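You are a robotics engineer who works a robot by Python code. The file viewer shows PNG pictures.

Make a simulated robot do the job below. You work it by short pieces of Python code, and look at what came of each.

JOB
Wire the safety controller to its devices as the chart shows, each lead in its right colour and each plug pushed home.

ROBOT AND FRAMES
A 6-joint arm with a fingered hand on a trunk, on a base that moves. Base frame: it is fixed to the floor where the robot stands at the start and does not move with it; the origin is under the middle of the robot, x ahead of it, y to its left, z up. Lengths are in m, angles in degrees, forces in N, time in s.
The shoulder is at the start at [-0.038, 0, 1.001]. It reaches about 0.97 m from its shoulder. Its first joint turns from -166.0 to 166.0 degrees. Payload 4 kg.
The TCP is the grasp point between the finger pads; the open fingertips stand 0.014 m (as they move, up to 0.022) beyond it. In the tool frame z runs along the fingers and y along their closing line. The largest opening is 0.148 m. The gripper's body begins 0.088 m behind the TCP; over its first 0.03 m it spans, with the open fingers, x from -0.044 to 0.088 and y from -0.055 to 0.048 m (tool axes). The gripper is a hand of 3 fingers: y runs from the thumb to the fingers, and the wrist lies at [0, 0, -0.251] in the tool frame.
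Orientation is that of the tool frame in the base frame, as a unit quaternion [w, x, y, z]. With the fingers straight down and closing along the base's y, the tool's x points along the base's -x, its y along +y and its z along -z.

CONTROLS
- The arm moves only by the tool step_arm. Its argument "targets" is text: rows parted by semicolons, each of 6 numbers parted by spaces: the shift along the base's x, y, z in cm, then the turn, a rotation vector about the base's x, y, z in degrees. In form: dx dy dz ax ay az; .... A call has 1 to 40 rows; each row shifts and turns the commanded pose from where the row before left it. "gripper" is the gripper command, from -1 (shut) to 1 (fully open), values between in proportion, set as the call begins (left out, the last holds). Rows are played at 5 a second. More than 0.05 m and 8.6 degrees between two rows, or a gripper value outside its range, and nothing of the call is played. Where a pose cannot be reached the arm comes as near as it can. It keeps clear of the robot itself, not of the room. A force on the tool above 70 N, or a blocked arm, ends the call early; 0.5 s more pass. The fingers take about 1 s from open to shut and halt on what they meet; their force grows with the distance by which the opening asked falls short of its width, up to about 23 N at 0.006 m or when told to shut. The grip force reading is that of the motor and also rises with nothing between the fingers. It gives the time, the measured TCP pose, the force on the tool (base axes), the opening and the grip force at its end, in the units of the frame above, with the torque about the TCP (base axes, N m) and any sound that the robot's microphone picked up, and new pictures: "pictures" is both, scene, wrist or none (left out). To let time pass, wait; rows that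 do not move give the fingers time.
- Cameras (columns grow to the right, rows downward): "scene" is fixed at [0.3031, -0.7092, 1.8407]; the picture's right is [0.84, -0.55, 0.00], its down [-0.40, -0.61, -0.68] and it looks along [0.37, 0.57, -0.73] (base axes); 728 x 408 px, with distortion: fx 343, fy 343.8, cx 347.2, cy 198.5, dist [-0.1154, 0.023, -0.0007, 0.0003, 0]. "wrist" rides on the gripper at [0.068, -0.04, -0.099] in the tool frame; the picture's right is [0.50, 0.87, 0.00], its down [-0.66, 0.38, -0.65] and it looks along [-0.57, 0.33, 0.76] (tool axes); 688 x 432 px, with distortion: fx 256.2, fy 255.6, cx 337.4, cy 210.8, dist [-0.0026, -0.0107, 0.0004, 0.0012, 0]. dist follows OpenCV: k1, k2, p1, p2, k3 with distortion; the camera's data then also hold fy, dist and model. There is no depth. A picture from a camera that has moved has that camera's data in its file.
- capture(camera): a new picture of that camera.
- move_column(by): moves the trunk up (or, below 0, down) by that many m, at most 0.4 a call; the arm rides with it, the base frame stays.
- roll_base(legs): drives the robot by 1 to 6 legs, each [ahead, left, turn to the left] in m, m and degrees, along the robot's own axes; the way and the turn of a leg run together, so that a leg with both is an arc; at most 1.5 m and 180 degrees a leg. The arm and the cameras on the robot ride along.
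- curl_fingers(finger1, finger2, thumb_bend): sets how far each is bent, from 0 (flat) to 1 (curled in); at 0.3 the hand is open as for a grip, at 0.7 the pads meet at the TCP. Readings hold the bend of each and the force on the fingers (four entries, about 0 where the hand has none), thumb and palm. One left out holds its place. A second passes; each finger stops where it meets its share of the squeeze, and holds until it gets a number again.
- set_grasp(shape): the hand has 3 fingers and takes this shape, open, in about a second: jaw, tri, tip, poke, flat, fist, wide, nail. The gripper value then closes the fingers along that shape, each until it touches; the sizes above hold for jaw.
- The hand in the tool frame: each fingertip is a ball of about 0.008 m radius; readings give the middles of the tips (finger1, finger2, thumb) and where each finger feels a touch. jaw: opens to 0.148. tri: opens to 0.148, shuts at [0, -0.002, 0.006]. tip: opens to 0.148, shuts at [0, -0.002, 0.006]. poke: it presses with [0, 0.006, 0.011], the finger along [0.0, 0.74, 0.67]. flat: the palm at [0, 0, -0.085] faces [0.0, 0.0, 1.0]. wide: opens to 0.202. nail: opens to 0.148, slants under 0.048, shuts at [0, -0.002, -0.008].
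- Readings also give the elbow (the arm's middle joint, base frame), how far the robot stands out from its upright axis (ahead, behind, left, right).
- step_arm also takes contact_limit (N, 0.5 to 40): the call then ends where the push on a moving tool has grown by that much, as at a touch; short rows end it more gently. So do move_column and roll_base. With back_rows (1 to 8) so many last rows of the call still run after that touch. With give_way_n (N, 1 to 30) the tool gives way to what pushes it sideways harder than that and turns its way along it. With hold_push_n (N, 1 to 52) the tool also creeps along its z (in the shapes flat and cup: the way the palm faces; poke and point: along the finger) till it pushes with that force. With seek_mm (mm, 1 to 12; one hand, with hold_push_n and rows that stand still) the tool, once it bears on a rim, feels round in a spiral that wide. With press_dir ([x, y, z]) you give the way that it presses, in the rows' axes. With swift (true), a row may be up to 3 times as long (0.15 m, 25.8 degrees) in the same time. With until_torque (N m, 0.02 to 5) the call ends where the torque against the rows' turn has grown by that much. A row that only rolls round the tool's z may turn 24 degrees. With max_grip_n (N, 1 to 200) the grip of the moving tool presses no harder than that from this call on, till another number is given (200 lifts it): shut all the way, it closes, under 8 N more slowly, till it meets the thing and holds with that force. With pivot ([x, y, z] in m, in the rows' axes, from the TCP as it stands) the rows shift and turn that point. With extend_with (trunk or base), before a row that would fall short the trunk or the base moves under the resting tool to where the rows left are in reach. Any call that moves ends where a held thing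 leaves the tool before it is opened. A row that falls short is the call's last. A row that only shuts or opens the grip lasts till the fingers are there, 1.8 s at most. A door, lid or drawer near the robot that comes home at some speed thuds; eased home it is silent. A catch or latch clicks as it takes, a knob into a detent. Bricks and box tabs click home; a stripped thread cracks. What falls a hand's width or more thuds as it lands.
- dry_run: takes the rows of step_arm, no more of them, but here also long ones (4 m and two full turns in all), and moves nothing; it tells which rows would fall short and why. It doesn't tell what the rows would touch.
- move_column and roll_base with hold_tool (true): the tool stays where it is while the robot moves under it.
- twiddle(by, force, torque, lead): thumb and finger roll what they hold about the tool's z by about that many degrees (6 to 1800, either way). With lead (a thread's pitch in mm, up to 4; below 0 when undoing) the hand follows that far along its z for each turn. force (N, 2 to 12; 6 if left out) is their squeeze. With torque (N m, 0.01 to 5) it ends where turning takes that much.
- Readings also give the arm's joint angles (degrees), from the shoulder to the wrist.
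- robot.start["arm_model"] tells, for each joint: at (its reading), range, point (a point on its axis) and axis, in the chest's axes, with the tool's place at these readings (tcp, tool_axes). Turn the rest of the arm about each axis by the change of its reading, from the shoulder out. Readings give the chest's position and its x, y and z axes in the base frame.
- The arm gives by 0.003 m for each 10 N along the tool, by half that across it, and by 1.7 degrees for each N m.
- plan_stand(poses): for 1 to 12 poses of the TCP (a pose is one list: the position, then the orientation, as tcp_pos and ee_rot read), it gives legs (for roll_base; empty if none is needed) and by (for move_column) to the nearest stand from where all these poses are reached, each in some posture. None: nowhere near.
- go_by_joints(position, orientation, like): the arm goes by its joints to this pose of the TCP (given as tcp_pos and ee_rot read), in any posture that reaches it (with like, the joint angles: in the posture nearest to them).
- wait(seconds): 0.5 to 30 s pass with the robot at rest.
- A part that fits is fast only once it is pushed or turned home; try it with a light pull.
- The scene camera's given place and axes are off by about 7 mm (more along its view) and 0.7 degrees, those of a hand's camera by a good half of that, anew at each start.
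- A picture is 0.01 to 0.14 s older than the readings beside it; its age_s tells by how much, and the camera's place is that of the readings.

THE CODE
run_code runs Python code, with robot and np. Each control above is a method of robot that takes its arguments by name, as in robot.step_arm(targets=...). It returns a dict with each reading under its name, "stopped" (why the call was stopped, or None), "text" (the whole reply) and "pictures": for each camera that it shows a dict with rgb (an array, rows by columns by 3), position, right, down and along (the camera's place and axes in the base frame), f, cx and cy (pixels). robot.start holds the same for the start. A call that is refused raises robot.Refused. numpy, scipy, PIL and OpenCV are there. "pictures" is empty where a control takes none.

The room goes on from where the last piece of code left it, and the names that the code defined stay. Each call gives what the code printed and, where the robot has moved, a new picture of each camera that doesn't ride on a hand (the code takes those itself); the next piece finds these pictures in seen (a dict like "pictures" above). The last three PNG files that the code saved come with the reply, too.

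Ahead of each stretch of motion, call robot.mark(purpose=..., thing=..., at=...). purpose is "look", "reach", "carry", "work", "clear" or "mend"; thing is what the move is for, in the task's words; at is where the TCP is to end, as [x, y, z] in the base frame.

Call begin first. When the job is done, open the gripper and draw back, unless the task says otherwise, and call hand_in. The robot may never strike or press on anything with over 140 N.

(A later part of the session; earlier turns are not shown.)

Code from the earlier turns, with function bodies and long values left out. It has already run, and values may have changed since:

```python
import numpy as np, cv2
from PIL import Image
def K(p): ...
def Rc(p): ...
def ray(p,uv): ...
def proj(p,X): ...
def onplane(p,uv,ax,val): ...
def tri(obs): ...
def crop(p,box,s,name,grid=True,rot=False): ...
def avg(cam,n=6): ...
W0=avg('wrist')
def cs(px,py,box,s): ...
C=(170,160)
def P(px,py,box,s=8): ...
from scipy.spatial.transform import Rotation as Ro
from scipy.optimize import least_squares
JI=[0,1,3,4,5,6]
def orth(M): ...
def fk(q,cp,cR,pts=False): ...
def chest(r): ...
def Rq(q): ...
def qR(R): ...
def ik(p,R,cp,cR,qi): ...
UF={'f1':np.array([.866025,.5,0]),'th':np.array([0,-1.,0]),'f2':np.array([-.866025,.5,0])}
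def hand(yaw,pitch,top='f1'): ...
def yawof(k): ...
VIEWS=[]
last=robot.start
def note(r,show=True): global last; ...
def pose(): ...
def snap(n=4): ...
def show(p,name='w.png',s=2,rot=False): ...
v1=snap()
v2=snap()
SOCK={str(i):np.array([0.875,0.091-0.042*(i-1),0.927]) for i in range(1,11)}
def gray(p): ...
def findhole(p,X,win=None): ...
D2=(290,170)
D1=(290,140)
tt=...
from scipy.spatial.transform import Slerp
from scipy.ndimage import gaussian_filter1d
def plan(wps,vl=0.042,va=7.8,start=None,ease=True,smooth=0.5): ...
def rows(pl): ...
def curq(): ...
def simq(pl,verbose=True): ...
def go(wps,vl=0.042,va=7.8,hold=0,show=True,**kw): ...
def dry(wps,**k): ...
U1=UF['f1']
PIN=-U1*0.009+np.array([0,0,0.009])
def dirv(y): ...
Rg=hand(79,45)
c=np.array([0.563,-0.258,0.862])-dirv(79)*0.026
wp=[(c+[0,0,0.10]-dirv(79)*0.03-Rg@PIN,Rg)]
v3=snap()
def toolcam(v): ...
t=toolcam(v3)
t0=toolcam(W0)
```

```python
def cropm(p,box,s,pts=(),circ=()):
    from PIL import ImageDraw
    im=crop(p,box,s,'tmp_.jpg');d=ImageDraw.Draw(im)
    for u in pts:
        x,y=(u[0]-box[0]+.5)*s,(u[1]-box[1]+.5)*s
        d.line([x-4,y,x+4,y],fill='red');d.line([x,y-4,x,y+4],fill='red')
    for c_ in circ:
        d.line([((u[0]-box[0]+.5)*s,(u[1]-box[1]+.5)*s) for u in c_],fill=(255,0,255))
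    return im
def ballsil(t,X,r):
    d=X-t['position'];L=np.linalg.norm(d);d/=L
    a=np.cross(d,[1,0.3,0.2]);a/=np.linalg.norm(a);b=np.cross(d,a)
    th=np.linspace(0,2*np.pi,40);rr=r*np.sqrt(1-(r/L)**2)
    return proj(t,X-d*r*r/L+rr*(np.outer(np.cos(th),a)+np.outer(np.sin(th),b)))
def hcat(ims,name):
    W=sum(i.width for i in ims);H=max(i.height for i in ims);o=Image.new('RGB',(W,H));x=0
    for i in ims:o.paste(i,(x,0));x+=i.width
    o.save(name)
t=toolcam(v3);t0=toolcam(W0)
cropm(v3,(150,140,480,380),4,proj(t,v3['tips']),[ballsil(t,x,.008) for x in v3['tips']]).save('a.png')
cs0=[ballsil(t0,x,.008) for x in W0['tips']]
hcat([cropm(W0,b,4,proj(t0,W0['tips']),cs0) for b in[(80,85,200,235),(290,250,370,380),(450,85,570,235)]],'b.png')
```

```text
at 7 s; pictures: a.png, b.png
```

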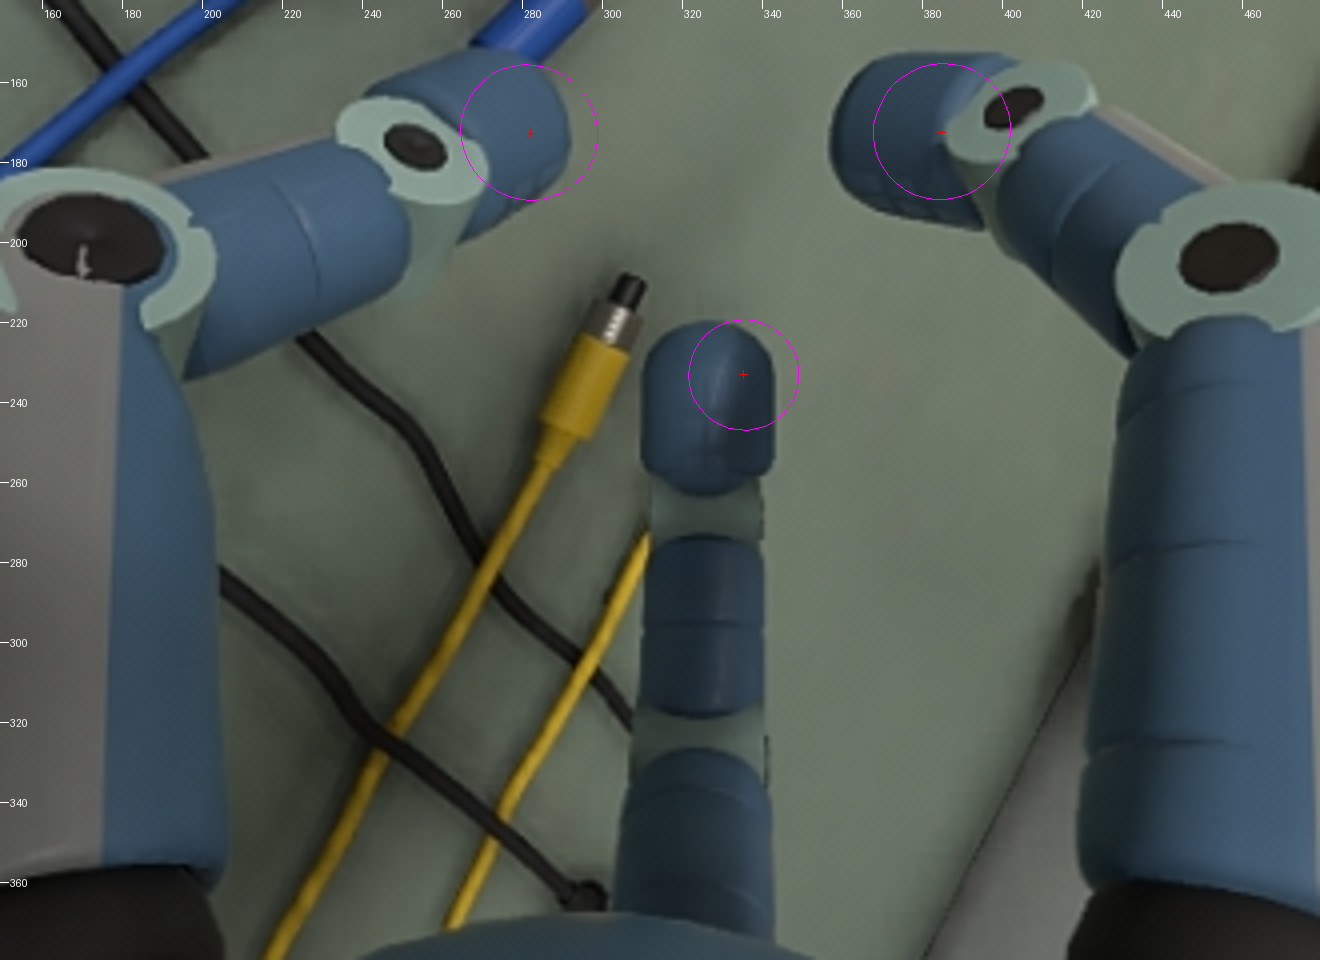

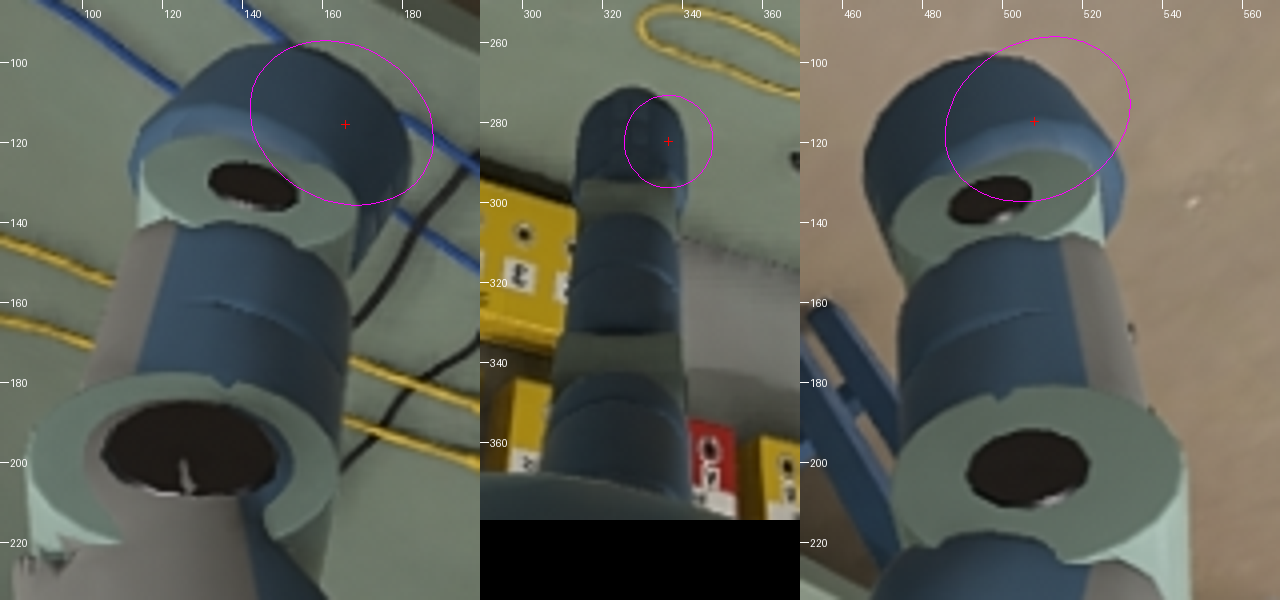

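```python
NC_p=np.array([0.0685,-0.0395,-0.0992])
al=np.array([-0.5660,0.3268,0.7569]);al/=np.linalg.norm(al);ri=np.array([.5,.866025,0]);NC_R=np.c_[ri,np.cross(al,ri),al]
def camwith(v,pos,R):
    q={k:v[k] for k in('rgb','f','fy','cx','cy','dist')}
    if 'g' in v:q['g']=v['g']
    q['position']=pos;q['right'],q['down'],q['along']=R.T;return q
def vtool(v):
    R=Rc(v)@NC_R.T; return np.array(v['position'])-R@NC_p,R
HE=np.zeros(6)
def tcam(v,he=None):
    he=HE if he is None else he
    return camwith(v,NC_p+NC_R@he[:3],NC_R@Ro.from_rotvec(he[3:]).as_matrix())
def wcam(v,he=None,dv=None):
    p,R=vtool(v)
    if dv is not None: p=p+dv[:3];R=Ro.from_rotvec(dv[3:]).as_matrix()@R
    t=tcam(v,he);return camwith(v,p+R@t['position'],R@Rc(t))
def fproj(c,X):
    Y=(np.atleast_2d(X)-c['position'])@np.c_[c['right'],c['down'],c['along']]
    x,y=Y[:,0]/Y[:,2],Y[:,1]/Y[:,2];k1,k2,p1,p2,k3=c['dist'];r2=x*x+y*y;f=1+k1*r2+k2*r2*r2
    return np.c_[c['f']*(x*f+2*p1*x*y+p2*(r2+2*x*x))+c['cx'],c['fy']*(y*f+p1*(r2+2*y*y)+2*p2*x*y)+c['cy']]
# hand-picked seeds (2x picture coordinates)
seeds={0:{k:np.array(u) for k,u in wp_.items()} for wp_ in [{'10':cs(147,594,C,5),'9':cs(228,617,C,5),'8':cs(306,640,C,5),'7':cs(382,663,C,5),'6':cs(453,684,C,5),'5':cs(523,704,C,5),'4':cs(590,723,C,5),'3':cs(655,742,C,5),'scanner':cs(338,888,C,5),'receiver':cs(539,932,C,5),'gateA':cs(887,1011,C,5),'stopB':cs(985,1032,C,5),'stopA':cs(1046,1046,C,5)}]}
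h2=lambda d:{k:np.array(u)/2-.5 for k,u in d.items()}
seeds[1]=h2({'10':(587,554),'9':(617,563),'6':(697,591),'5':(722,599),'4':(745,607),'3':(768,614),'2':(790,622),'1':(811,629),'valve':(420,603),'beacon':(515,629),'reset':(599,652),'receiver':(749,691),'sender':(803,705),'gateB':(846,717)})
seeds[2]=h2({'10':(576,632),'9':(609,641),'6':(700,666),'5':(728,673),'4':(753,681),'3':(779,688),'2':(803,694),'1':(826,701),'beacon':(489,737)})
seeds[3]=h2({'1':(1092,207),'2':(1075,243),'3':(1058,280),'4':(1039,319),'5':(1020,359),'6':(1001,401),'stopA':(1321,35),'stopB':(1314,68),'gateA':(1302,123),'gateB':(1290,164),'sender':(1267,240),'receiver':(1235,341),'scanner':(1188,474),'reset':(1132,628),'beacon':(1066,796)})
OBS=[]
for i,sd in seeds.items():
    v=VIEWS[i]
    for k,u in sd.items():
        X=v['position']+ray(v,u)*np.linalg.norm(SOCK[k]-v['position'])
        f=findhole(v,X,win=2)
        OBS.append((i,k,f[0]))
        if np.linalg.norm(f[0]-u)>1: print(i,k,f[0]-u)
# finger features in tool frame
F3=(150,140)
f2line=[cs(708,410,F3,4),cs(706,510,F3,4),cs(704,620,F3,4),cs(698,740,F3,4),cs(695,890,F3,4),cs(631-480,160,(290,250),4),cs(622-480,290,(290,250),4),cs(613-480,440,(290,250),4)]
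balls=[(v3['tips'][2],cs(500,127,F3,4)),(v3['tips'][0],cs(903,130,F3,4)),(v3['tips'][1],cs(708,384,F3,4)),(W0['tips'][1],cs(631-480,140,(290,250),4))]
def BA(verbose=True,fingers=True,extra=None):
    global HE,SOCK,DV
    keys=list(SOCK);vi=sorted({o[0] for o in OBS});nv=len(vi)
    bases=[];bi={}
    for i in vi:
        b=np.array(VIEWS[i]['base'][:2])
        if not bases or np.linalg.norm(b-bases[-1])>0.01: bases.append(b)
        bi[i]=len(bases)-1
    nb=len(bases)
    by={i:([keys.index(o[1]) for o in OBS if o[0]==i],np.array([o[2] for o in OBS if o[0]==i])) for i in vi}
    VT={i:vtool(VIEWS[i]) for i in vi}
    rf=np.array([ray(camwith(v3,np.zeros(3),np.eye(3)),u) for u in f2line])
    def unpack(x): return x[:6],x[6:66].reshape(20,3),x[66:66+6*nv].reshape(nv,6),x[66+6*nv:].reshape(nb,3)
    def res(x):
        he,S,dv,db=unpack(x);out=[he[:3]/.005,he[3:]/.012,(dv[:,:3]/.0005).ravel(),(dv[:,3:]/.0012).ravel(),(db[:-1]/[.008,.008,.01]).ravel(),db[-1]/1e-5]
        tp=NC_p+NC_R@he[:3];tR=NC_R@Ro.from_rotvec(he[3:]).as_matrix()
        for j,i in enumerate(vi):
            p,R=VT[i];p=p+dv[j,:3];R=Ro.from_rotvec(dv[j,3:]).as_matrix()@R
            b=db[bi[i]];Rb=Ro.from_rotvec([0,0,b[2]]).as_matrix();o=np.r_[bases[bi[i]],0]
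            p=Rb@(p-o)+o+[b[0],b[1],0];R=Rb@R
            c=camwith(VIEWS[i],p+R@tp,R@tR)
            out.append((fproj(c,S[by[i][0]])-by[i][1]).ravel()/.35)
        L=S[:10];out.append((np.diff(L,2,axis=0)/.0002).ravel())
        out.append((L[:,2]-L[:,2].mean())/.0005);out.append((S[10:,2]-S[10:,2].mean())/.0005)
        a=np.polyfit(L[:,1],L[:,0],1);out.append((S[10:,0]-np.polyval(a,S[10:,1]))/.002)
        if fingers:
            c=camwith(v3,tp,tR);d=rf@tR.T;dep=np.array([.139,.135,.125,.115,.10,.186,.16,.125])/rf[:,2]
            out.append(((tp+d*dep[:,None])@ri)/.0007)
            out.append((fproj(c,np.array([b[0] for b in balls]))-np.array([b[1] for b in balls])).ravel()/2.5)
        if extra: out.append(extra(he,S,keys))
        return np.concatenate(out)
    x0=np.r_[HE,np.array([SOCK[k] for k in keys]).ravel(),np.zeros(6*nv+3*nb)]
    s=least_squares(res,x0,loss='soft_l1',f_scale=2,x_scale=1e-3,max_nfev=30)
    he,S,dv,db=unpack(s.x);HE=he.copy();SOCK={k:S[i].copy() for i,k in enumerate(keys)};DV={i:dv[j] for j,i in enumerate(vi)}
    if verbose:
        sd=np.sqrt(np.diag(np.linalg.inv(s.jac.T@s.jac)))
        print('cost %.1f n %d'%(s.cost,len(s.fun)),'HE mm',(he[:3]*1e3).round(2),'deg',np.degrees(he[3:]).round(2),'sd',(sd[:3]*1e3).round(2),np.degrees(sd[3:6]).round(2))
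        print('base',db.round(4).tolist());print('dv mm',(dv[-4:,:3]*1e3).round(1).tolist())
        print({k:SOCK[k].round(4).tolist() for k in keys},'sd10',(sd[6+27:6+30]*1e3).round(2))
    return s
s=BA(fingers=False);s=BA()
```

```text
cost 4.6 n 192 HE mm [ 4.23 -1.62  0.07] deg [-0.39  0.52 -0.63] sd [2.69 1.29 4.98] [0.13 0.26 0.31]
base [[0.0007, -0.0018, -0.0005], [-0.0, 0.0, 0.0]]
dv mm [[0.0, -0.0, -0.0], [-0.1, 0.3, 0.2], [0.1, -0.3, -0.2], [-0.0, -0.0, 0.1]]
{'1': [0.9013, 0.1147, 0.9133], '2': [0.9008, 0.0712, 0.9133], '3': [0.9002, 0.0277, 0.9133], '4': [0.8996, -0.0158, 0.9133], '5': [0.8991, -0.0594, 0.9133], '6': [0.8985, -0.1029, 0.9133], '7': [0.8979, -0.1464, 0.9133], '8': [0.8973, -0.19, 0.9133], '9': [0.8968, -0.2335, 0.9133], '10': [0.8962, -0.2771, 0.9132], 'stopA': [0.9035, 0.3131, 1.0362], 'stopB': [0.9034, 0.2662, 1.0361], 'gateA': [0.9027, 0.1953, 1.0362], 'gateB': [0.902, 0.1479, 1.036], 'sender': [0.9004, 0.0671, 1.036], 'receiver': [0.8994, -0.0267, 1.036], 'scanner': [0.8983, -0.1355, 1.0361], 'reset': [0.8967, -0.2443, 1.036], 'beacon': [0.8953, -0.3482, 1.036], 'valve': [0.8941, -0.4521, 1.0361]} sd10 [4.15 1.89 4.35]
cost 7.7 n 208 HE mm [ 4.59 -1.69 -0.44] deg [-0.4   0.53 -0.66] sd [0.49 0.73 2.56] [0.1  0.11 0.18]
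base [[0.001, -0.0017, -0.0008], [-0.0, 0.0, 0.0]]
dv mm [[0.0, -0.0, -0.0], [-0.0, 0.3, 0.2], [0.1, -0.3, -0.2], [-0.1, -0.0, 0.0]]
{'1': [0.9006, 0.1147, 0.9139], '2': [0.9, 0.0712, 0.9139], '3': [0.8995, 0.0277, 0.9139], '4': [0.899, -0.0158, 0.9139], '5': [0.8984, -0.0593, 0.9139], '6': [0.8979, -0.1028, 0.9139], '7': [0.8973, -0.1463, 0.9139], '8': [0.8968, -0.1898, 0.9139], '9': [0.8962, -0.2334, 0.9139], '10': [0.8957, -0.2769, 0.9138], 'stopA': [0.9027, 0.3129, 1.0367], 'stopB': [0.9026, 0.2661, 1.0366], 'gateA': [0.9019, 0.1953, 1.0367], 'gateB': [0.9013, 0.1479, 1.0365], 'sender': [0.8997, 0.0672, 1.0366], 'receiver': [0.8988, -0.0266, 1.0366], 'scanner': [0.8977, -0.1353, 1.0367], 'reset': [0.8962, -0.244, 1.0365], 'beacon': [0.8949, -0.3479, 1.0366], 'valve': [0.8937, -0.4519, 1.0366]} sd10 [3.06 1.41 2.51]
at 7 s; pictures: none, as the robot has not moved
```

```python
from scipy.ndimage import map_coordinates
# plug model, s measured back from the nose's tip
GEO=dict(rn=.004,ln=.009,rr=.0075,lr=.019,rb=.007,lb=.045,rc0=.005,rc1=.0035,lc=.054)
def parts(G): return [(0,G['rn'],G['ln'],G['rn']),(G['ln'],G['rr'],G['lr'],G['rr']),(G['lr'],G['rb'],G['lb'],G['rb']),(G['lb'],G['rc0'],G['lc'],G['rc1'])]
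def adir(yaw,pit): return np.array([np.cos(pit)*np.cos(yaw),np.cos(pit)*np.sin(yaw),np.sin(pit)])
def samples(G):
    # (part, kind, param): kind 0/1 side lines, 2 front arc, 3 rear arc
    L=[]
    for pi,n in enumerate([5,5,12,4]):
        for sd in(0,1):
            for u in np.linspace(.08,.92,n):L.append((pi,sd,u))
    for u in np.linspace(.1,.9,8):L.append((0,2,u))
    for u in np.linspace(.08,.92,10):L.append((1,2,u))
    for u in np.linspace(.08,.92,10):L.append((2,3,u))
    for u in np.linspace(.15,.85,8):L.append((2,4,u))
    return L
SMP=samples(GEO)
def contour(cam,T,a,G):
    o=cam['position'];w=o-T;w=w-a*(w@a);D=np.linalg.norm(w);e1=w/D;e2=np.cross(a,e1)
    Pp=parts(G);X=[];Tn=[];sc=(T-o)@a
    for pi,kind,u in SMP:
        s0,r0,s1,r1=Pp[pi]
        if kind<2:
            r=r0+(r1-r0)*u;ph=np.arccos(r/D)*(1 if kind else -1)
            X.append(T-a*(s0+(s1-s0)*u)+r*(np.cos(ph)*e1+np.sin(ph)*e2));Tn.append(a)
        else:
            s_,r=(s1,r1) if kind==3 else (s0,r0)
            p0=np.arccos(r/D)
            near=(sc>s_) if kind==2 else ((sc<s_) if kind==3 else True)
            ph=-p0+2*p0*u if near else p0+(2*np.pi-2*p0)*u
            X.append(T-a*s_+r*(np.cos(ph)*e1+np.sin(ph)*e2));Tn.append(-np.sin(ph)*e1+np.cos(ph)*e2)
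    return np.array(X),np.array(Tn)
def hidden(cam,X,T,a,G,occ=()):
    o=cam['position'];d=o-X;d/=np.linalg.norm(d,axis=1)[:,None];hid=np.zeros(len(X),bool)
    pi=np.array([s[0] for s in SMP]);kd=np.array([s[1] for s in SMP])
    ts=np.r_[-np.arange(.001,.03,.0007),np.arange(.001,.03,.0007)]
    Y=X[:,None]+d[:,None]*ts[None,:,None];s=(T-Y)@a;rad=np.linalg.norm(Y-T+s[...,None]*a,axis=2)
    for j,(s0,r0,s1,r1) in enumerate(parts(G)):
        ins=(s>s0)&(s<s1)&(rad<r0+(r1-r0)*(s-s0)/(s1-s0)-.0002)
        m=np.where(((kd==4)|(pi==0)|(pi==3))[:,None],ins&(ts>0),ins)
        hid|=m.any(1)&(pi!=j)&~((kd==4)&(j==1))&~((pi==2)&(j==1)&(kd<2))
    ts=np.arange(0,.11,.002);Y=X[:,None]+d[:,None]*ts[None,:,None]
    for A_,B_,r in occ:
        ab=B_-A_;u=np.clip((Y-A_)@ab/(ab@ab+1e-12),0,1)
        hid|=(np.linalg.norm(Y-A_-u[...,None]*ab,axis=2)<r).any(1)
    return hid
def fingercaps(v,world=True):
    out=[];p,R=vtool(v) if world else (np.zeros(3),np.eye(3))
    for tip,u in zip(v['tips'],[UF['f1'],UF['f2'],UF['th']]):
        r=tip@u;f=np.clip((r-.028)/.054,-.5,1)
        mid=u*(.054+.010*f)+[0,0,-.042-.006*f];di=u*(.037+.037*f)+[0,0,-.017-.004*f];base=u*.04+[0,0,-.09]
        for A_,B_,rr in[(tip,di,.0108),(di,mid,.013),(mid,base,.0145)]: out.append((p+R@A_,p+R@B_,rr))
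    return out
def edges(cam,T,a,G,occ,rng):
    X,Tn=contour(cam,T,a,G);uv=fproj(cam,X);t=fproj(cam,X+Tn*1e-4)-uv;t/=np.linalg.norm(t,axis=1)[:,None]+1e-12;n=np.c_[t[:,1],-t[:,0]]
    ok=~hidden(cam,X,T,a,G,occ)&(uv[:,0]>6)&(uv[:,0]<681)&(uv[:,1]>6)&(uv[:,1]<(366 if cam['f']<300 else 400))
    ds=np.arange(-rng-1,rng+1.01,.25);im=np.sqrt(cam['rgb'].astype(float)+8)*16
    prof=0
    for tt_ in(-.7,0,.7):
        Q=uv[:,None]+n[:,None]*ds[None,:,None]+t[:,None]*tt_
        prof=prof+np.stack([map_coordinates(im[...,c],[Q[...,1],Q[...,0]],order=1,mode='nearest') for c in range(3)],-1)/3
    g=np.linalg.norm(gaussian_filter1d(prof,2,axis=1,order=1,mode='nearest'),axis=2)*4
    g[:,:4]=0;g[:,-4:]=0
    j=(g*np.exp(-.5*(ds/(rng*1.0))**2)).argmax(1);j=np.clip(j,4,len(ds)-5);I=np.arange(len(j))
    ww=np.stack([g[I,j+k]**3 for k in range(-3,4)],1);off=(ww*np.stack([ds[j+k] for k in range(-3,4)],1)).sum(1)/(ww.sum(1)+1e-9)
    w=np.clip((g[I,j]-5)/20,0,1)*ok
    return uv+n*off[:,None],n,w
def fitplug(cams,x0,model,prior,rngs=(5,3,2,1.5,1.5),occs=None):
    # model(x)->(T,a,G)
    x=np.array(x0,float);occs=occs or [()]*len(cams)
    for rng in rngs:
        T,a,G=model(x);E=[edges(c,T,a,G,o,rng) for c,o in zip(cams,occs)]
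        def res(x):
            T,a,G=model(x);out=[prior(x)]
            for c,(q,n,w) in zip(cams,E):
                out.append(((fproj(c,contour(c,T,a,G)[0])-q)*n).sum(1)*w/.4)
            return np.concatenate(out)
        s=least_squares(res,x,loss='cauchy',f_scale=1.5 if rng<2.5 else 3,x_scale='jac',max_nfev=12,diff_step=None);x=s.x
    r=s.fun[len(prior(x)):];w=np.concatenate([e[2] for e in E])
    return x,dict(n=int((w>.3).sum()),inl=int(((np.abs(r)<1.5)&(w>.3)).sum()),sd=np.sqrt(np.diag(np.linalg.pinv(s.jac.T@s.jac))))
def overlay(cam,T,a,G=None,s=6,half=45,occ=(),pts=()):
    G=G or GEO;X,_=contour(cam,T,a,G);uv=fproj(cam,X);h=hidden(cam,X,T,a,G,occ)
    c=fproj(cam,T-a*.022)[0].astype(int);box=(c[0]-half,c[1]-half,c[0]+half,c[1]+half)
    from PIL import ImageDraw
    im=cropm(cam,box,s,pts);d=ImageDraw.Draw(im)
    for u,hh in zip(uv,h):
        x,y=(u[0]-box[0]+.5)*s,(u[1]-box[1]+.5)*s
        if not hh: d.ellipse([x-1,y-1,x+1,y+1],fill=(255,0,255))
    return im
c1,c2,c3=[wcam(VIEWS[i],dv=DV[i]) for i in(1,2,3)]
A3=(200,70)
Ta,e=tri([(c2,cs(1074,334,D2,10)),(c1,cs(979,301,D1,10)),(c3,cs(558,170,A3,8))]);print(Ta,e)
Tb,e=tri([(c2,cs(920,476,D2,10)),(c1,cs(849,436,D1,10)),(c3,cs(816,458,A3,8))]);print(Tb,e)
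gk=list(GEO);g0=np.array([GEO[k] for k in gk])
mod=lambda x:(x[:3],adir(x[3],x[4]),dict(zip(gk,x[5:])))
x0=np.r_[Ta,np.radians(76),0,g0]
x,info=fitplug([c1,c2,c3],x0,mod,lambda x:np.r_[(x[5:]-g0)/.002,x[4]/.03],occs=[fingercaps(VIEWS[i]) for i in(1,2,3)],rngs=(3,3,2,2,1.5,1.5))
print(x[:3].round(4),np.degrees(x[3:5]),dict(zip(gk,(x[5:]*1e3).round(1))),info)
hcat([overlay(c3,*mod(x),s=8,half=40),overlay(c2,*mod(x),s=16,half=20)],'a.png')
```

```text
[ 0.52772336 -0.23932569  0.85331834] [0.0014243869025820143, 0.0003106802838670703, 0.0012274263415330768]
[ 0.56883393 -0.24197766  0.85394747] [0.0013361663608044588, 0.0007500031756770085, 0.0007661180437170353]
[ 0.5298 -0.2374  0.8491] [76.58725627 -2.69891778] {'rn': np.float64(3.7), 'ln': np.float64(8.6), 'rr': np.float64(7.4), 'lr': np.float64(18.4), 'rb': np.float64(7.3), 'lb': np.float64(42.4), 'rc0': np.float64(4.9), 'rc1': np.float64(3.0), 'lc': np.float64(54.0)} {'n': 225, 'inl': 199, 'sd': array([2.45313754e-04, 3.99351765e-04, 9.48523101e-04, 5.48609278e-03,
       3.01407288e-02, 1.38583070e-04, 3.81840238e-04, 1.03128982e-04,
       4.93213004e-04, 6.87435314e-05, 5.49901725e-04, 2.26214244e-04,
       2.29000991e-04, 2.00000959e-03])}
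at 7 s; pictures: a.png
```

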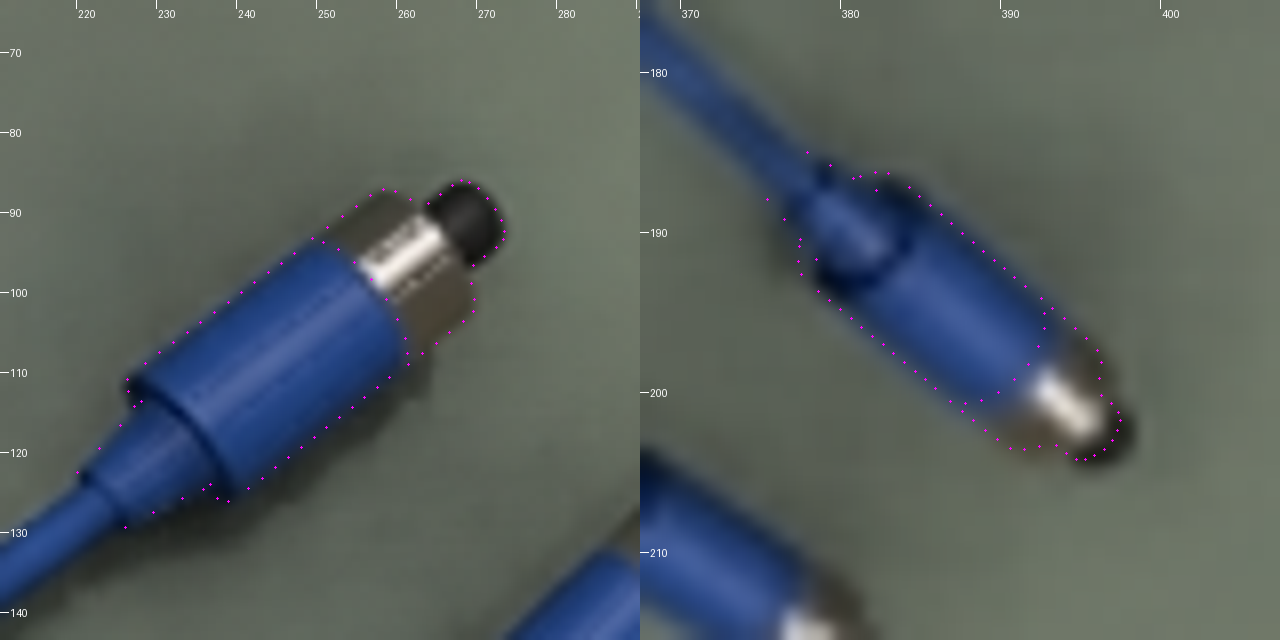

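```python
GEO=dict(rn=.0037,ln=.009,rr=.0074,lr=.0187,rb=.0072,lb=.0425,rc0=.0049,rc1=.003,lc=.054)
ZP=0.851;TH=38;SP=0.035
def PINr(r): return -U1*r/2+np.array([0,0,0.0057])
PIN=PINr(0.0178)
def fitlying(vs,T0,yaw0,z=None,zs=.002,rngs=(6,4,3,2,1.5),name='a.png'):
    z=ZP if z is None else z
    cams=[wcam(v) for v in vs];occ=[fingercaps(v) for v in vs]
    mod=lambda x:(x[:3],adir(x[3],x[4]),GEO)
    x,info=fitplug(cams,np.r_[T0[0],T0[1],z,np.radians(yaw0),0],mod,lambda x:np.r_[(x[2]-z)/zs,x[4]/.01],rngs,occ)
    print('plug tip',x[:3].round(4),'yaw %.1f pit %.1f'%tuple(np.degrees(x[3:])),info['n'],info['inl'],(info['sd'][:3]*1e3).round(2))
    if name: 
        ims=[]
        for c,o in zip(cams,occ):
            h=int(np.clip(.04/np.linalg.norm(c['position']-x[:3])*256,16,80));ims.append(overlay(c,*mod(x),s=max(1,300//h),half=h,occ=o))
        hcat(ims,name)
    return x[:3],np.degrees(x[3])
def grasp_pose(T,yaw,up=0,back=0,th=None):
    R=hand(yaw,TH if th is None else th);return T-dirv(yaw)*(SP+back)+[0,0,up]-R@PIN,R
def gval(r): return -1+2*(2*r-.016)/.148
T,yw=fitlying([v3,v2],Tb+[.002,.002,0],79,rngs=(3,2,1.5),name=None)
go([grasp_pose(T,yw,.035,.012)],gripper=gval(.0235),vl=.03)
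print(last['fingertips'],last['opening'])
v4=snap();show(v4,'b.png')
T,yw=fitlying([v4,v3],T,yw,zs=.004)
```

```text
plug tip [ 0.5725 -0.2388  0.8482] yaw 78.3 pit -5.0 137 113 [0.3  0.28 0.68]
stop: None | t 8.5 tcp [0.5632, -0.284, 0.8951] F [0.3, 0.1, 0.2] T [0.0, 0.03, 0.0] bend [0.62, 0.62, 0.61] ff [0.1, 0.0, 0.2, 0.0, 0.1, 0.0] q [36.1, 10.1, 0.0, 103.8, 53.2, 88.0, -74.4]
    ["joints allow a turn about the tool's z of: [240.0, -90.0]"]
    err mm [-0.  -0.1  1.4] deg [-0.14 -0.06  0.16]
[[0.0201, 0.0111, 0.006], [-0.0198, 0.012, 0.0057], [-0.0001, -0.0228, 0.0055]] 0.0312
plug tip [ 0.5728 -0.2384  0.8469] yaw 79.7 pit -3.0 108 105 [0.23 0.22 0.43]
at 9 s; pictures: scene, b.png, a.png
```

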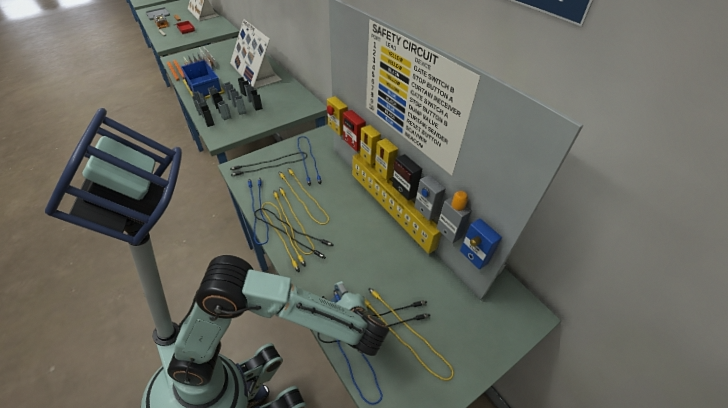

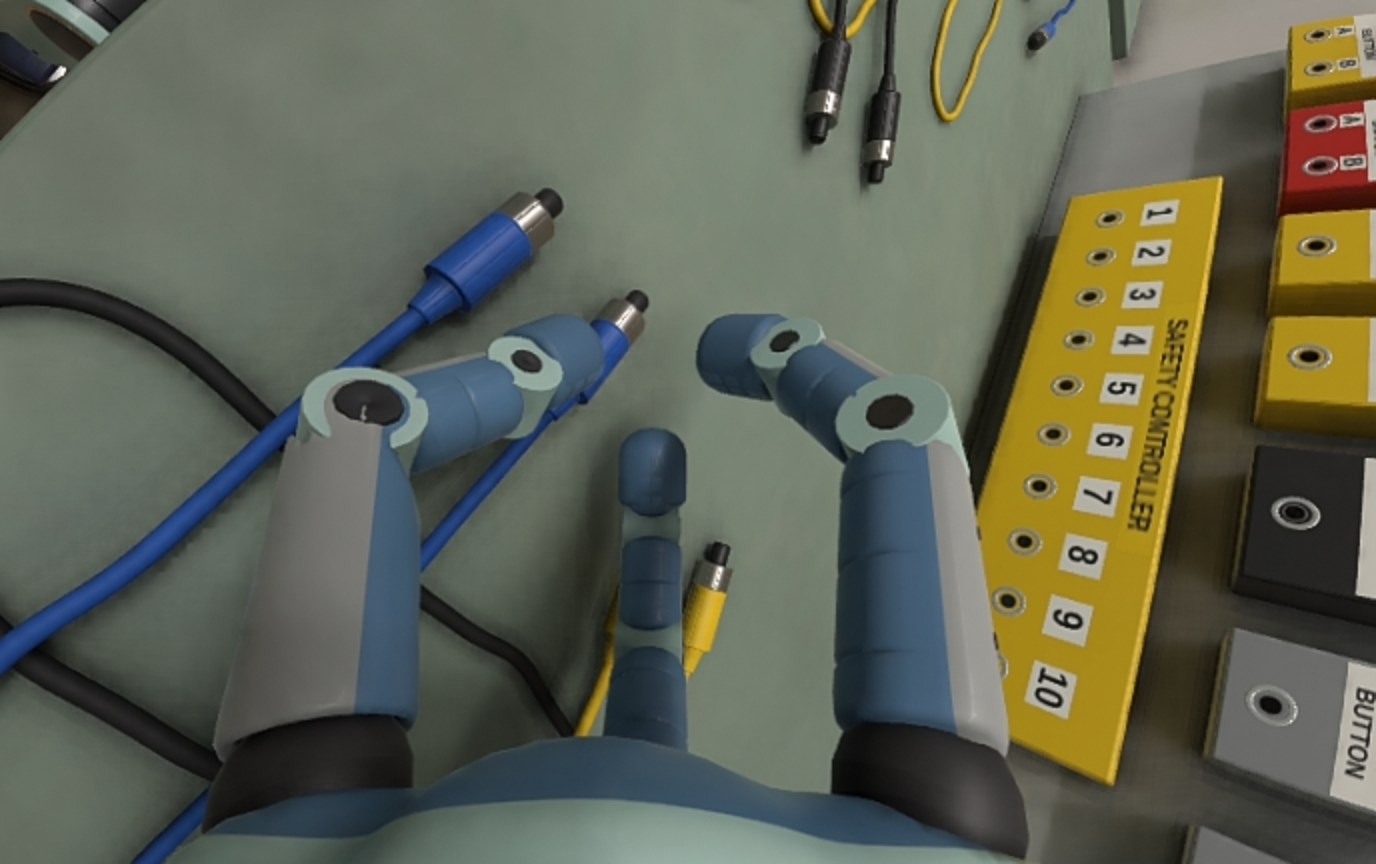

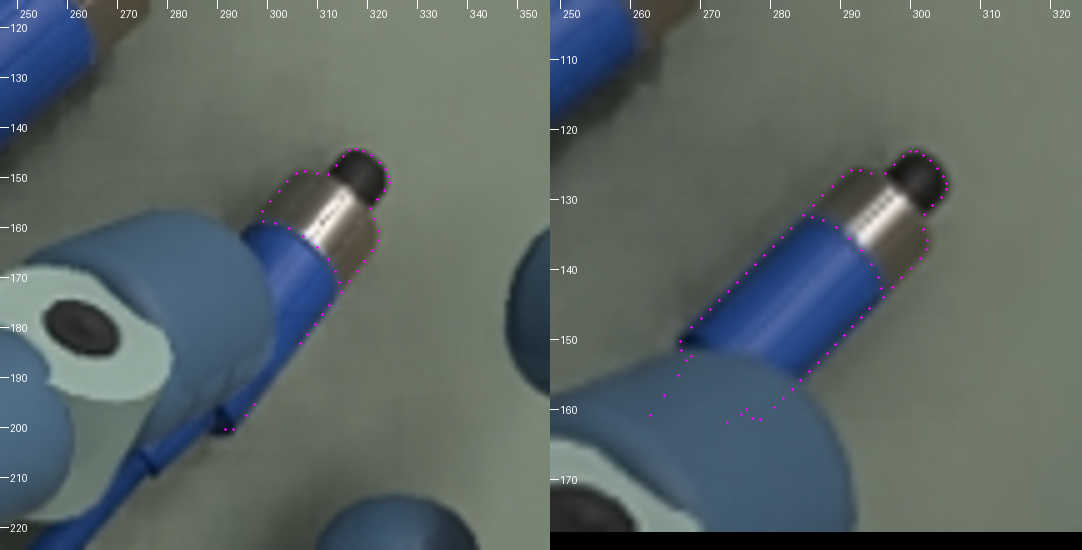

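```python
def occluded(v,X,m=0.003):
    c=wcam(v);d=c['position']-X;L=np.linalg.norm(d);Y=X+np.outer(np.linspace(0,.9,120),d)
    for A_,B_,r in fingercaps(v):
        ab=B_-A_;u=np.clip((Y-A_)@ab/(ab@ab+1e-12),0,1)
        if (np.linalg.norm(Y-A_-u[:,None]*ab,axis=1)<r+m).any(): return True
    return False
USED=set()
def addobs(v,skip=(),tol=3.5,dmax=.6):
    i=[j for j,x in enumerate(VIEWS) if x is v][0];c=wcam(v);got={}
    for k,X in SOCK.items():
        if k in USED or k in skip or np.linalg.norm(X-c['position'])>dmax: continue
        if (X-c['position'])@c['along']<.04: continue
        u=fproj(c,X)[0]
        if not(12<u[0]<676 and 12<u[1]<(360 if 90<u[0]<530 else 418)) or occluded(v,X): continue
        f=findhole(c,X,win=3)
        if f is None or f[1]<18 or np.linalg.norm(f[0]-u)>tol: continue
        OBS.append((i,k,f[0]));got[k]=(f[0]-u).round(1).tolist()
    print('obs',got)
addobs(v4);s=BA()
T,yw=fitlying([v4,v3],T,yw,z=.849,zs=.004,name=None)
p,R=grasp_pose(T,yw);p[2]=0.849+0.0-(R@PIN)[2]
print(p)
robot.mark(purpose='reach',thing='blue lead, first plug',at=list(p))
go([(p+[0,0,.012],R)],vl=.015)
r=go([(p+[0,0,-.006],R)],vl=.004,contact_limit=4)
v5=snap();show(v5,'b.png')
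pp,RR=vtool(v5);print('tips world',(pp+v5['tips']@RR.T).round(4))
```

```text
obs {'2': [-1.7, 0.5], '3': [-1.7, 0.4], '4': [-1.7, 0.4], '5': [-1.8, 0.4], 'sender': [-2.2, 0.6], 'receiver': [-2.2, 0.4], 'scanner': [-2.4, 0.1], 'reset': [-2.3, 0.2]}
cost 9.8 n 230 HE mm [ 4.65 -1.91  0.43] deg [-0.37  0.51 -0.63] sd [0.47 0.71 2.51] [0.1  0.1  0.17]
base [[0.0007, -0.001, -0.0008], [-0.0, 0.0, 0.0]]
dv mm [[-0.0, 0.2, 0.2], [0.1, -0.3, -0.2], [-0.1, -0.2, -0.4], [0.0, 0.3, 0.4]]
{'1': [0.9027, 0.1164, 0.9117], '2': [0.9021, 0.0727, 0.9117], '3': [0.9015, 0.0291, 0.9117], '4': [0.901, -0.0145, 0.9117], '5': [0.9004, -0.0582, 0.9117], '6': [0.8999, -0.1018, 0.9117], '7': [0.8993, -0.1455, 0.9117], '8': [0.8987, -0.1891, 0.9116], '9': [0.8981, -0.2328, 0.9116], '10': [0.8975, -0.2764, 0.9116], 'stopA': [0.9047, 0.3149, 1.0349], 'stopB': [0.9047, 0.2679, 1.0348], 'gateA': [0.9039, 0.1969, 1.035], 'gateB': [0.9033, 0.1494, 1.0348], 'sender': [0.9017, 0.0685, 1.0348], 'receiver': [0.9006, -0.0256, 1.0349], 'scanner': [0.8996, -0.1345, 1.0349], 'reset': [0.8978, -0.2439, 1.0349], 'beacon': [0.8965, -0.3478, 1.0349], 'valve': [0.8954, -0.4519, 1.0349]} sd10 [2.74 1.25 2.24]
plug tip [ 0.573  -0.2381  0.8466] yaw 79.7 pit -3.1 107 104 [0.23 0.22 0.43]
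[ 0.56687437 -0.27155221  0.85952256]
stop: None | t 9.6 tcp [0.5661, -0.2713, 0.8721] F [-0.6, 0.6, 2.7] T [0.04, 0.04, -0.01] bend [0.62, 0.62, 0.62] ff [0.1, 0.0, 0.1, 0.0, 2.3, 0.0] q [34.1, 11.7, 0.0, 105.5, 54.0, 85.3, -76.7]
    ['touch: [-, -, [-0.0051, -0.0248, 0.0155]]', "joints allow a turn about the tool's z of: [240.0, -90.0]"]
    err mm [-0.8  0.3  0.6] deg [ 0.3  -0.37 -0.31]
stop: stopped in row 2: the force on the tool changed by as much as was asked; the commanded pose now lies on the row's line, as far along as the tool got | t 10.6 tcp [0.5662, -0.2715, 0.872] F [-0.2, -0.7, 3.6] T [0.01, 0.01, -0.02] bend [0.62, 0.62, 0.62] ff [0.0, 0.1, 0.0, 0.0, 3.7, 0.0] q [34.1, 11.7, 0.0, 105.5, 54.0, 85.3, -76.6]
    ['touch: [-, -, [-0.0042, -0.0235, 0.0147]]', "joints allow a turn about the tool's z of: [240.0, -90.0]", "stopped in row 2: the force on the tool changed by as much as was asked; the commanded pose now lies on the row's line, as far along as the tool got"]
    err mm [-0.7  0.1 18.5] deg [ 0.3  -0.37 -0.31]
tips world [[ 0.5693 -0.253   0.8861]
 [ 0.5856 -0.2774  0.8591]
 [ 0.5471 -0.2693  0.8593]]
at 11 s; pictures: scene, b.png
```

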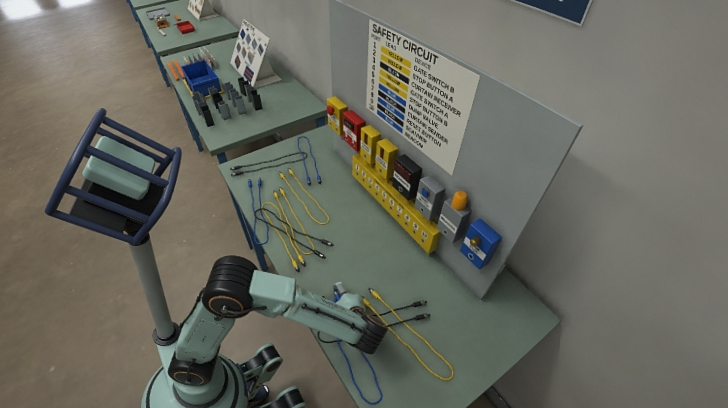

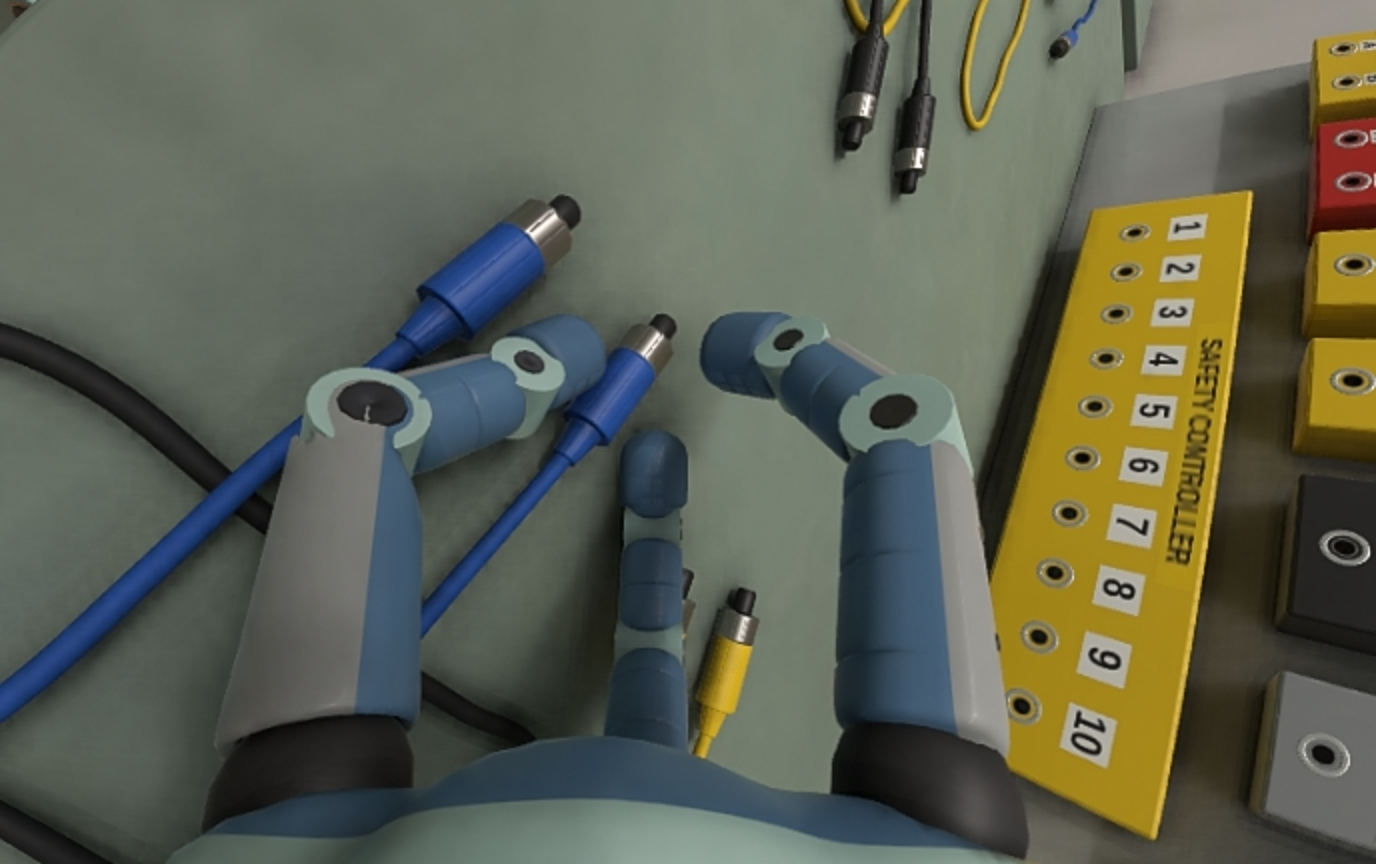

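```python
addobs(v5);s=BA()
c5=wcam(v5);pp,RR=vtool(v5);tips=pp+v5['tips']@RR.T
print('touch',pp+RR@np.array([-0.0045,-0.024,0.015]))
mid=(tips[1]+tips[2])/2
for z in(.847,.852,.8574):
    T_,y_=fitlying([v5],T,yw,z=z,zs=.0001,name=None,rngs=(12,8,5,3,2,1.5))
    d=T_-mid;print(z,'along',(d@dirv(y_)).round(4),'left',(d@dirv(y_+90)).round(4))
cropm(v5,(190,80,400,290),6,fproj(c5,np.r_[tips,[mid]]),[ballsil(c5,x,.008) for x in tips]).save('a.png')
Tq,yq=fitlying([v5,v4,v3,v2,v1],T,yw,z=.85,zs=.01,name='b.png')
```

```text
obs {'1': [-0.8, -0.8], '2': [-0.8, -0.9], '3': [-0.8, -1.0], '4': [-0.8, -1.0], '5': [-0.8, -1.1], 'scanner': [-1.6, -1.6], 'reset': [-1.5, -2.1]}
cost 12.2 n 250 HE mm [ 4.57 -1.93  0.02] deg [-0.38  0.54 -0.65] sd [0.46 0.7  2.48] [0.1  0.1  0.16]
base [[0.0002, -0.0012, -0.0002], [-0.0, 0.0, 0.0]]
dv mm [[0.1, -0.3, -0.2], [-0.1, 0.0, -0.6], [0.0, 0.5, 0.1], [0.1, -0.5, 0.4]]
{'1': [0.903, 0.1177, 0.9115], '2': [0.9025, 0.074, 0.9115], '3': [0.902, 0.0303, 0.9115], '4': [0.9014, -0.0134, 0.9115], '5': [0.9009, -0.0572, 0.9115], '6': [0.9004, -0.1009, 0.9115], '7': [0.8998, -0.1446, 0.9115], '8': [0.8993, -0.1884, 0.9115], '9': [0.8987, -0.2321, 0.9115], '10': [0.8982, -0.2758, 0.9115], 'stopA': [0.9049, 0.3167, 1.035], 'stopB': [0.9049, 0.2696, 1.0349], 'gateA': [0.9042, 0.1984, 1.0351], 'gateB': [0.9036, 0.1509, 1.0349], 'sender': [0.9021, 0.0698, 1.0349], 'receiver': [0.9011, -0.0245, 1.035], 'scanner': [0.9004, -0.1335, 1.035], 'reset': [0.8985, -0.2432, 1.0349], 'beacon': [0.8969, -0.3475, 1.0351], 'valve': [0.896, -0.4516, 1.035]} sd10 [2.59 1.2  2.12]
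touch [ 0.54761188 -0.2654281   0.84981532]
plug tip [ 0.5742 -0.2371  0.847 ] yaw 80.3 pit -2.6 59 55 [0.15 0.17 0.11]
0.847 along 0.0371 left -0.0016
plug tip [ 0.5707 -0.2403  0.852 ] yaw 78.1 pit -4.8 56 55 [0.13 0.16 0.1 ]
0.852 along 0.0333 left 0.0026
plug tip [ 0.5668 -0.2438  0.8574] yaw 76.1 pit -6.9 53 49 [0.14 0.16 0.1 ]
0.8574 along 0.0288 left 0.0067
plug tip [ 0.5718 -0.2394  0.8492] yaw 78.6 pit -5.6 317 228 [0.18 0.17 0.41]
at 11 s; pictures: a.png
```

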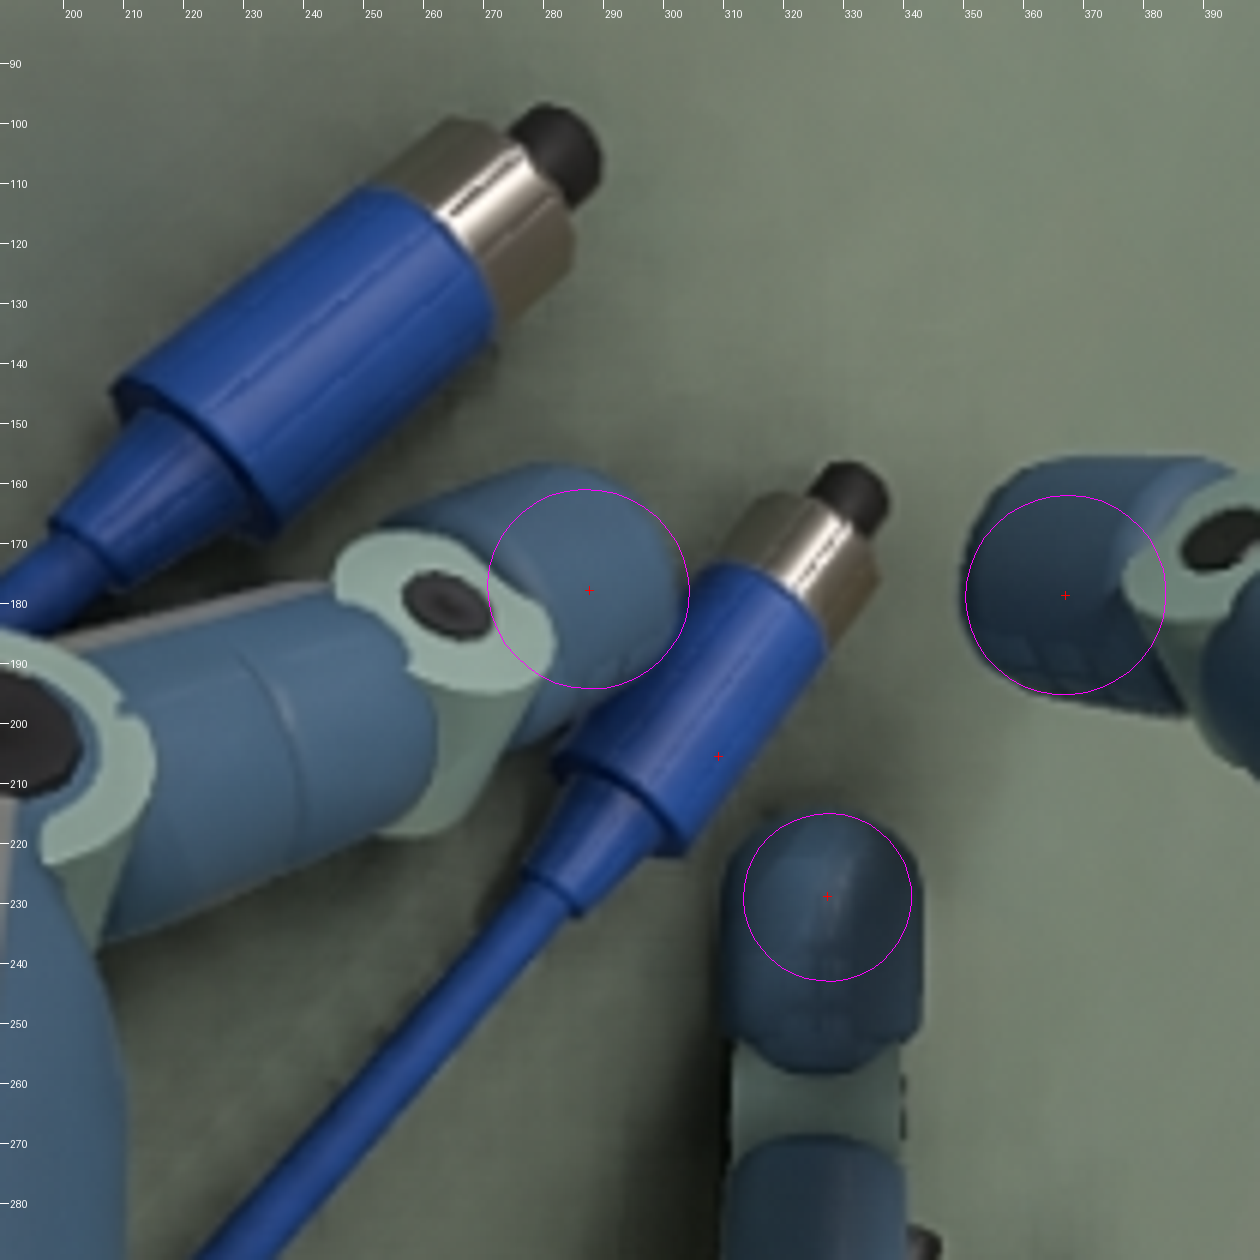

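```python
ZP=0.857
vs=[v5,v4,v3];cams=[wcam(v,dv=DV[[j for j,x in enumerate(VIEWS) if x is v][0]]) for v in vs];occ=[fingercaps(v) for v in vs]
T0=onplane(cams[0],cs(560,150,(190,80),6),2,ZP)
for c,o in zip(cams,occ):
    g0=np.array([GEO[k] for k in gk])*.95
    mod=lambda x:(np.r_[x[:2],ZP],adir(x[2],x[3]),dict(zip(gk,x[4:])))
    xx=np.r_[T0[:2],np.radians(76),0,g0]
    xx[:2]=fitplug([c],xx[:2],lambda y:mod(np.r_[y,xx[2:]]),lambda y:np.zeros(1),(10,8,5,3),[o])[0]
    x,info=fitplug([c],xx,mod,lambda x:np.r_[(x[4:]-g0)/.002,x[3]/.001],(3,3,2,2,1.5,1.5),[o])
    print(x[:2].round(4),np.degrees(x[2:4]).round(1),(x[4:]*1e3).round(2),info['n'],info['inl'])
    if c is cams[0]: im1=overlay(c,*mod(x),s=8,half=60,occ=o);xg=x
im1.save('a.png')
```

```text
[ 0.527  -0.2415] [77. -0.] [ 3.66  7.77  6.92 16.78  6.87 39.85  4.7   2.05 51.3 ] 67 66
[ 0.5267 -0.2418] [77.1 -0. ] [ 3.66  7.88  6.97 16.96  6.93 40.14  4.93  2.32 51.3 ] 75 74
[ 0.5279 -0.2409] [76.7 -0. ] [ 3.61  8.12  7.1  17.28  6.94 40.68  4.71  2.6  51.3 ] 75 74
at 11 s; pictures: a.png
```

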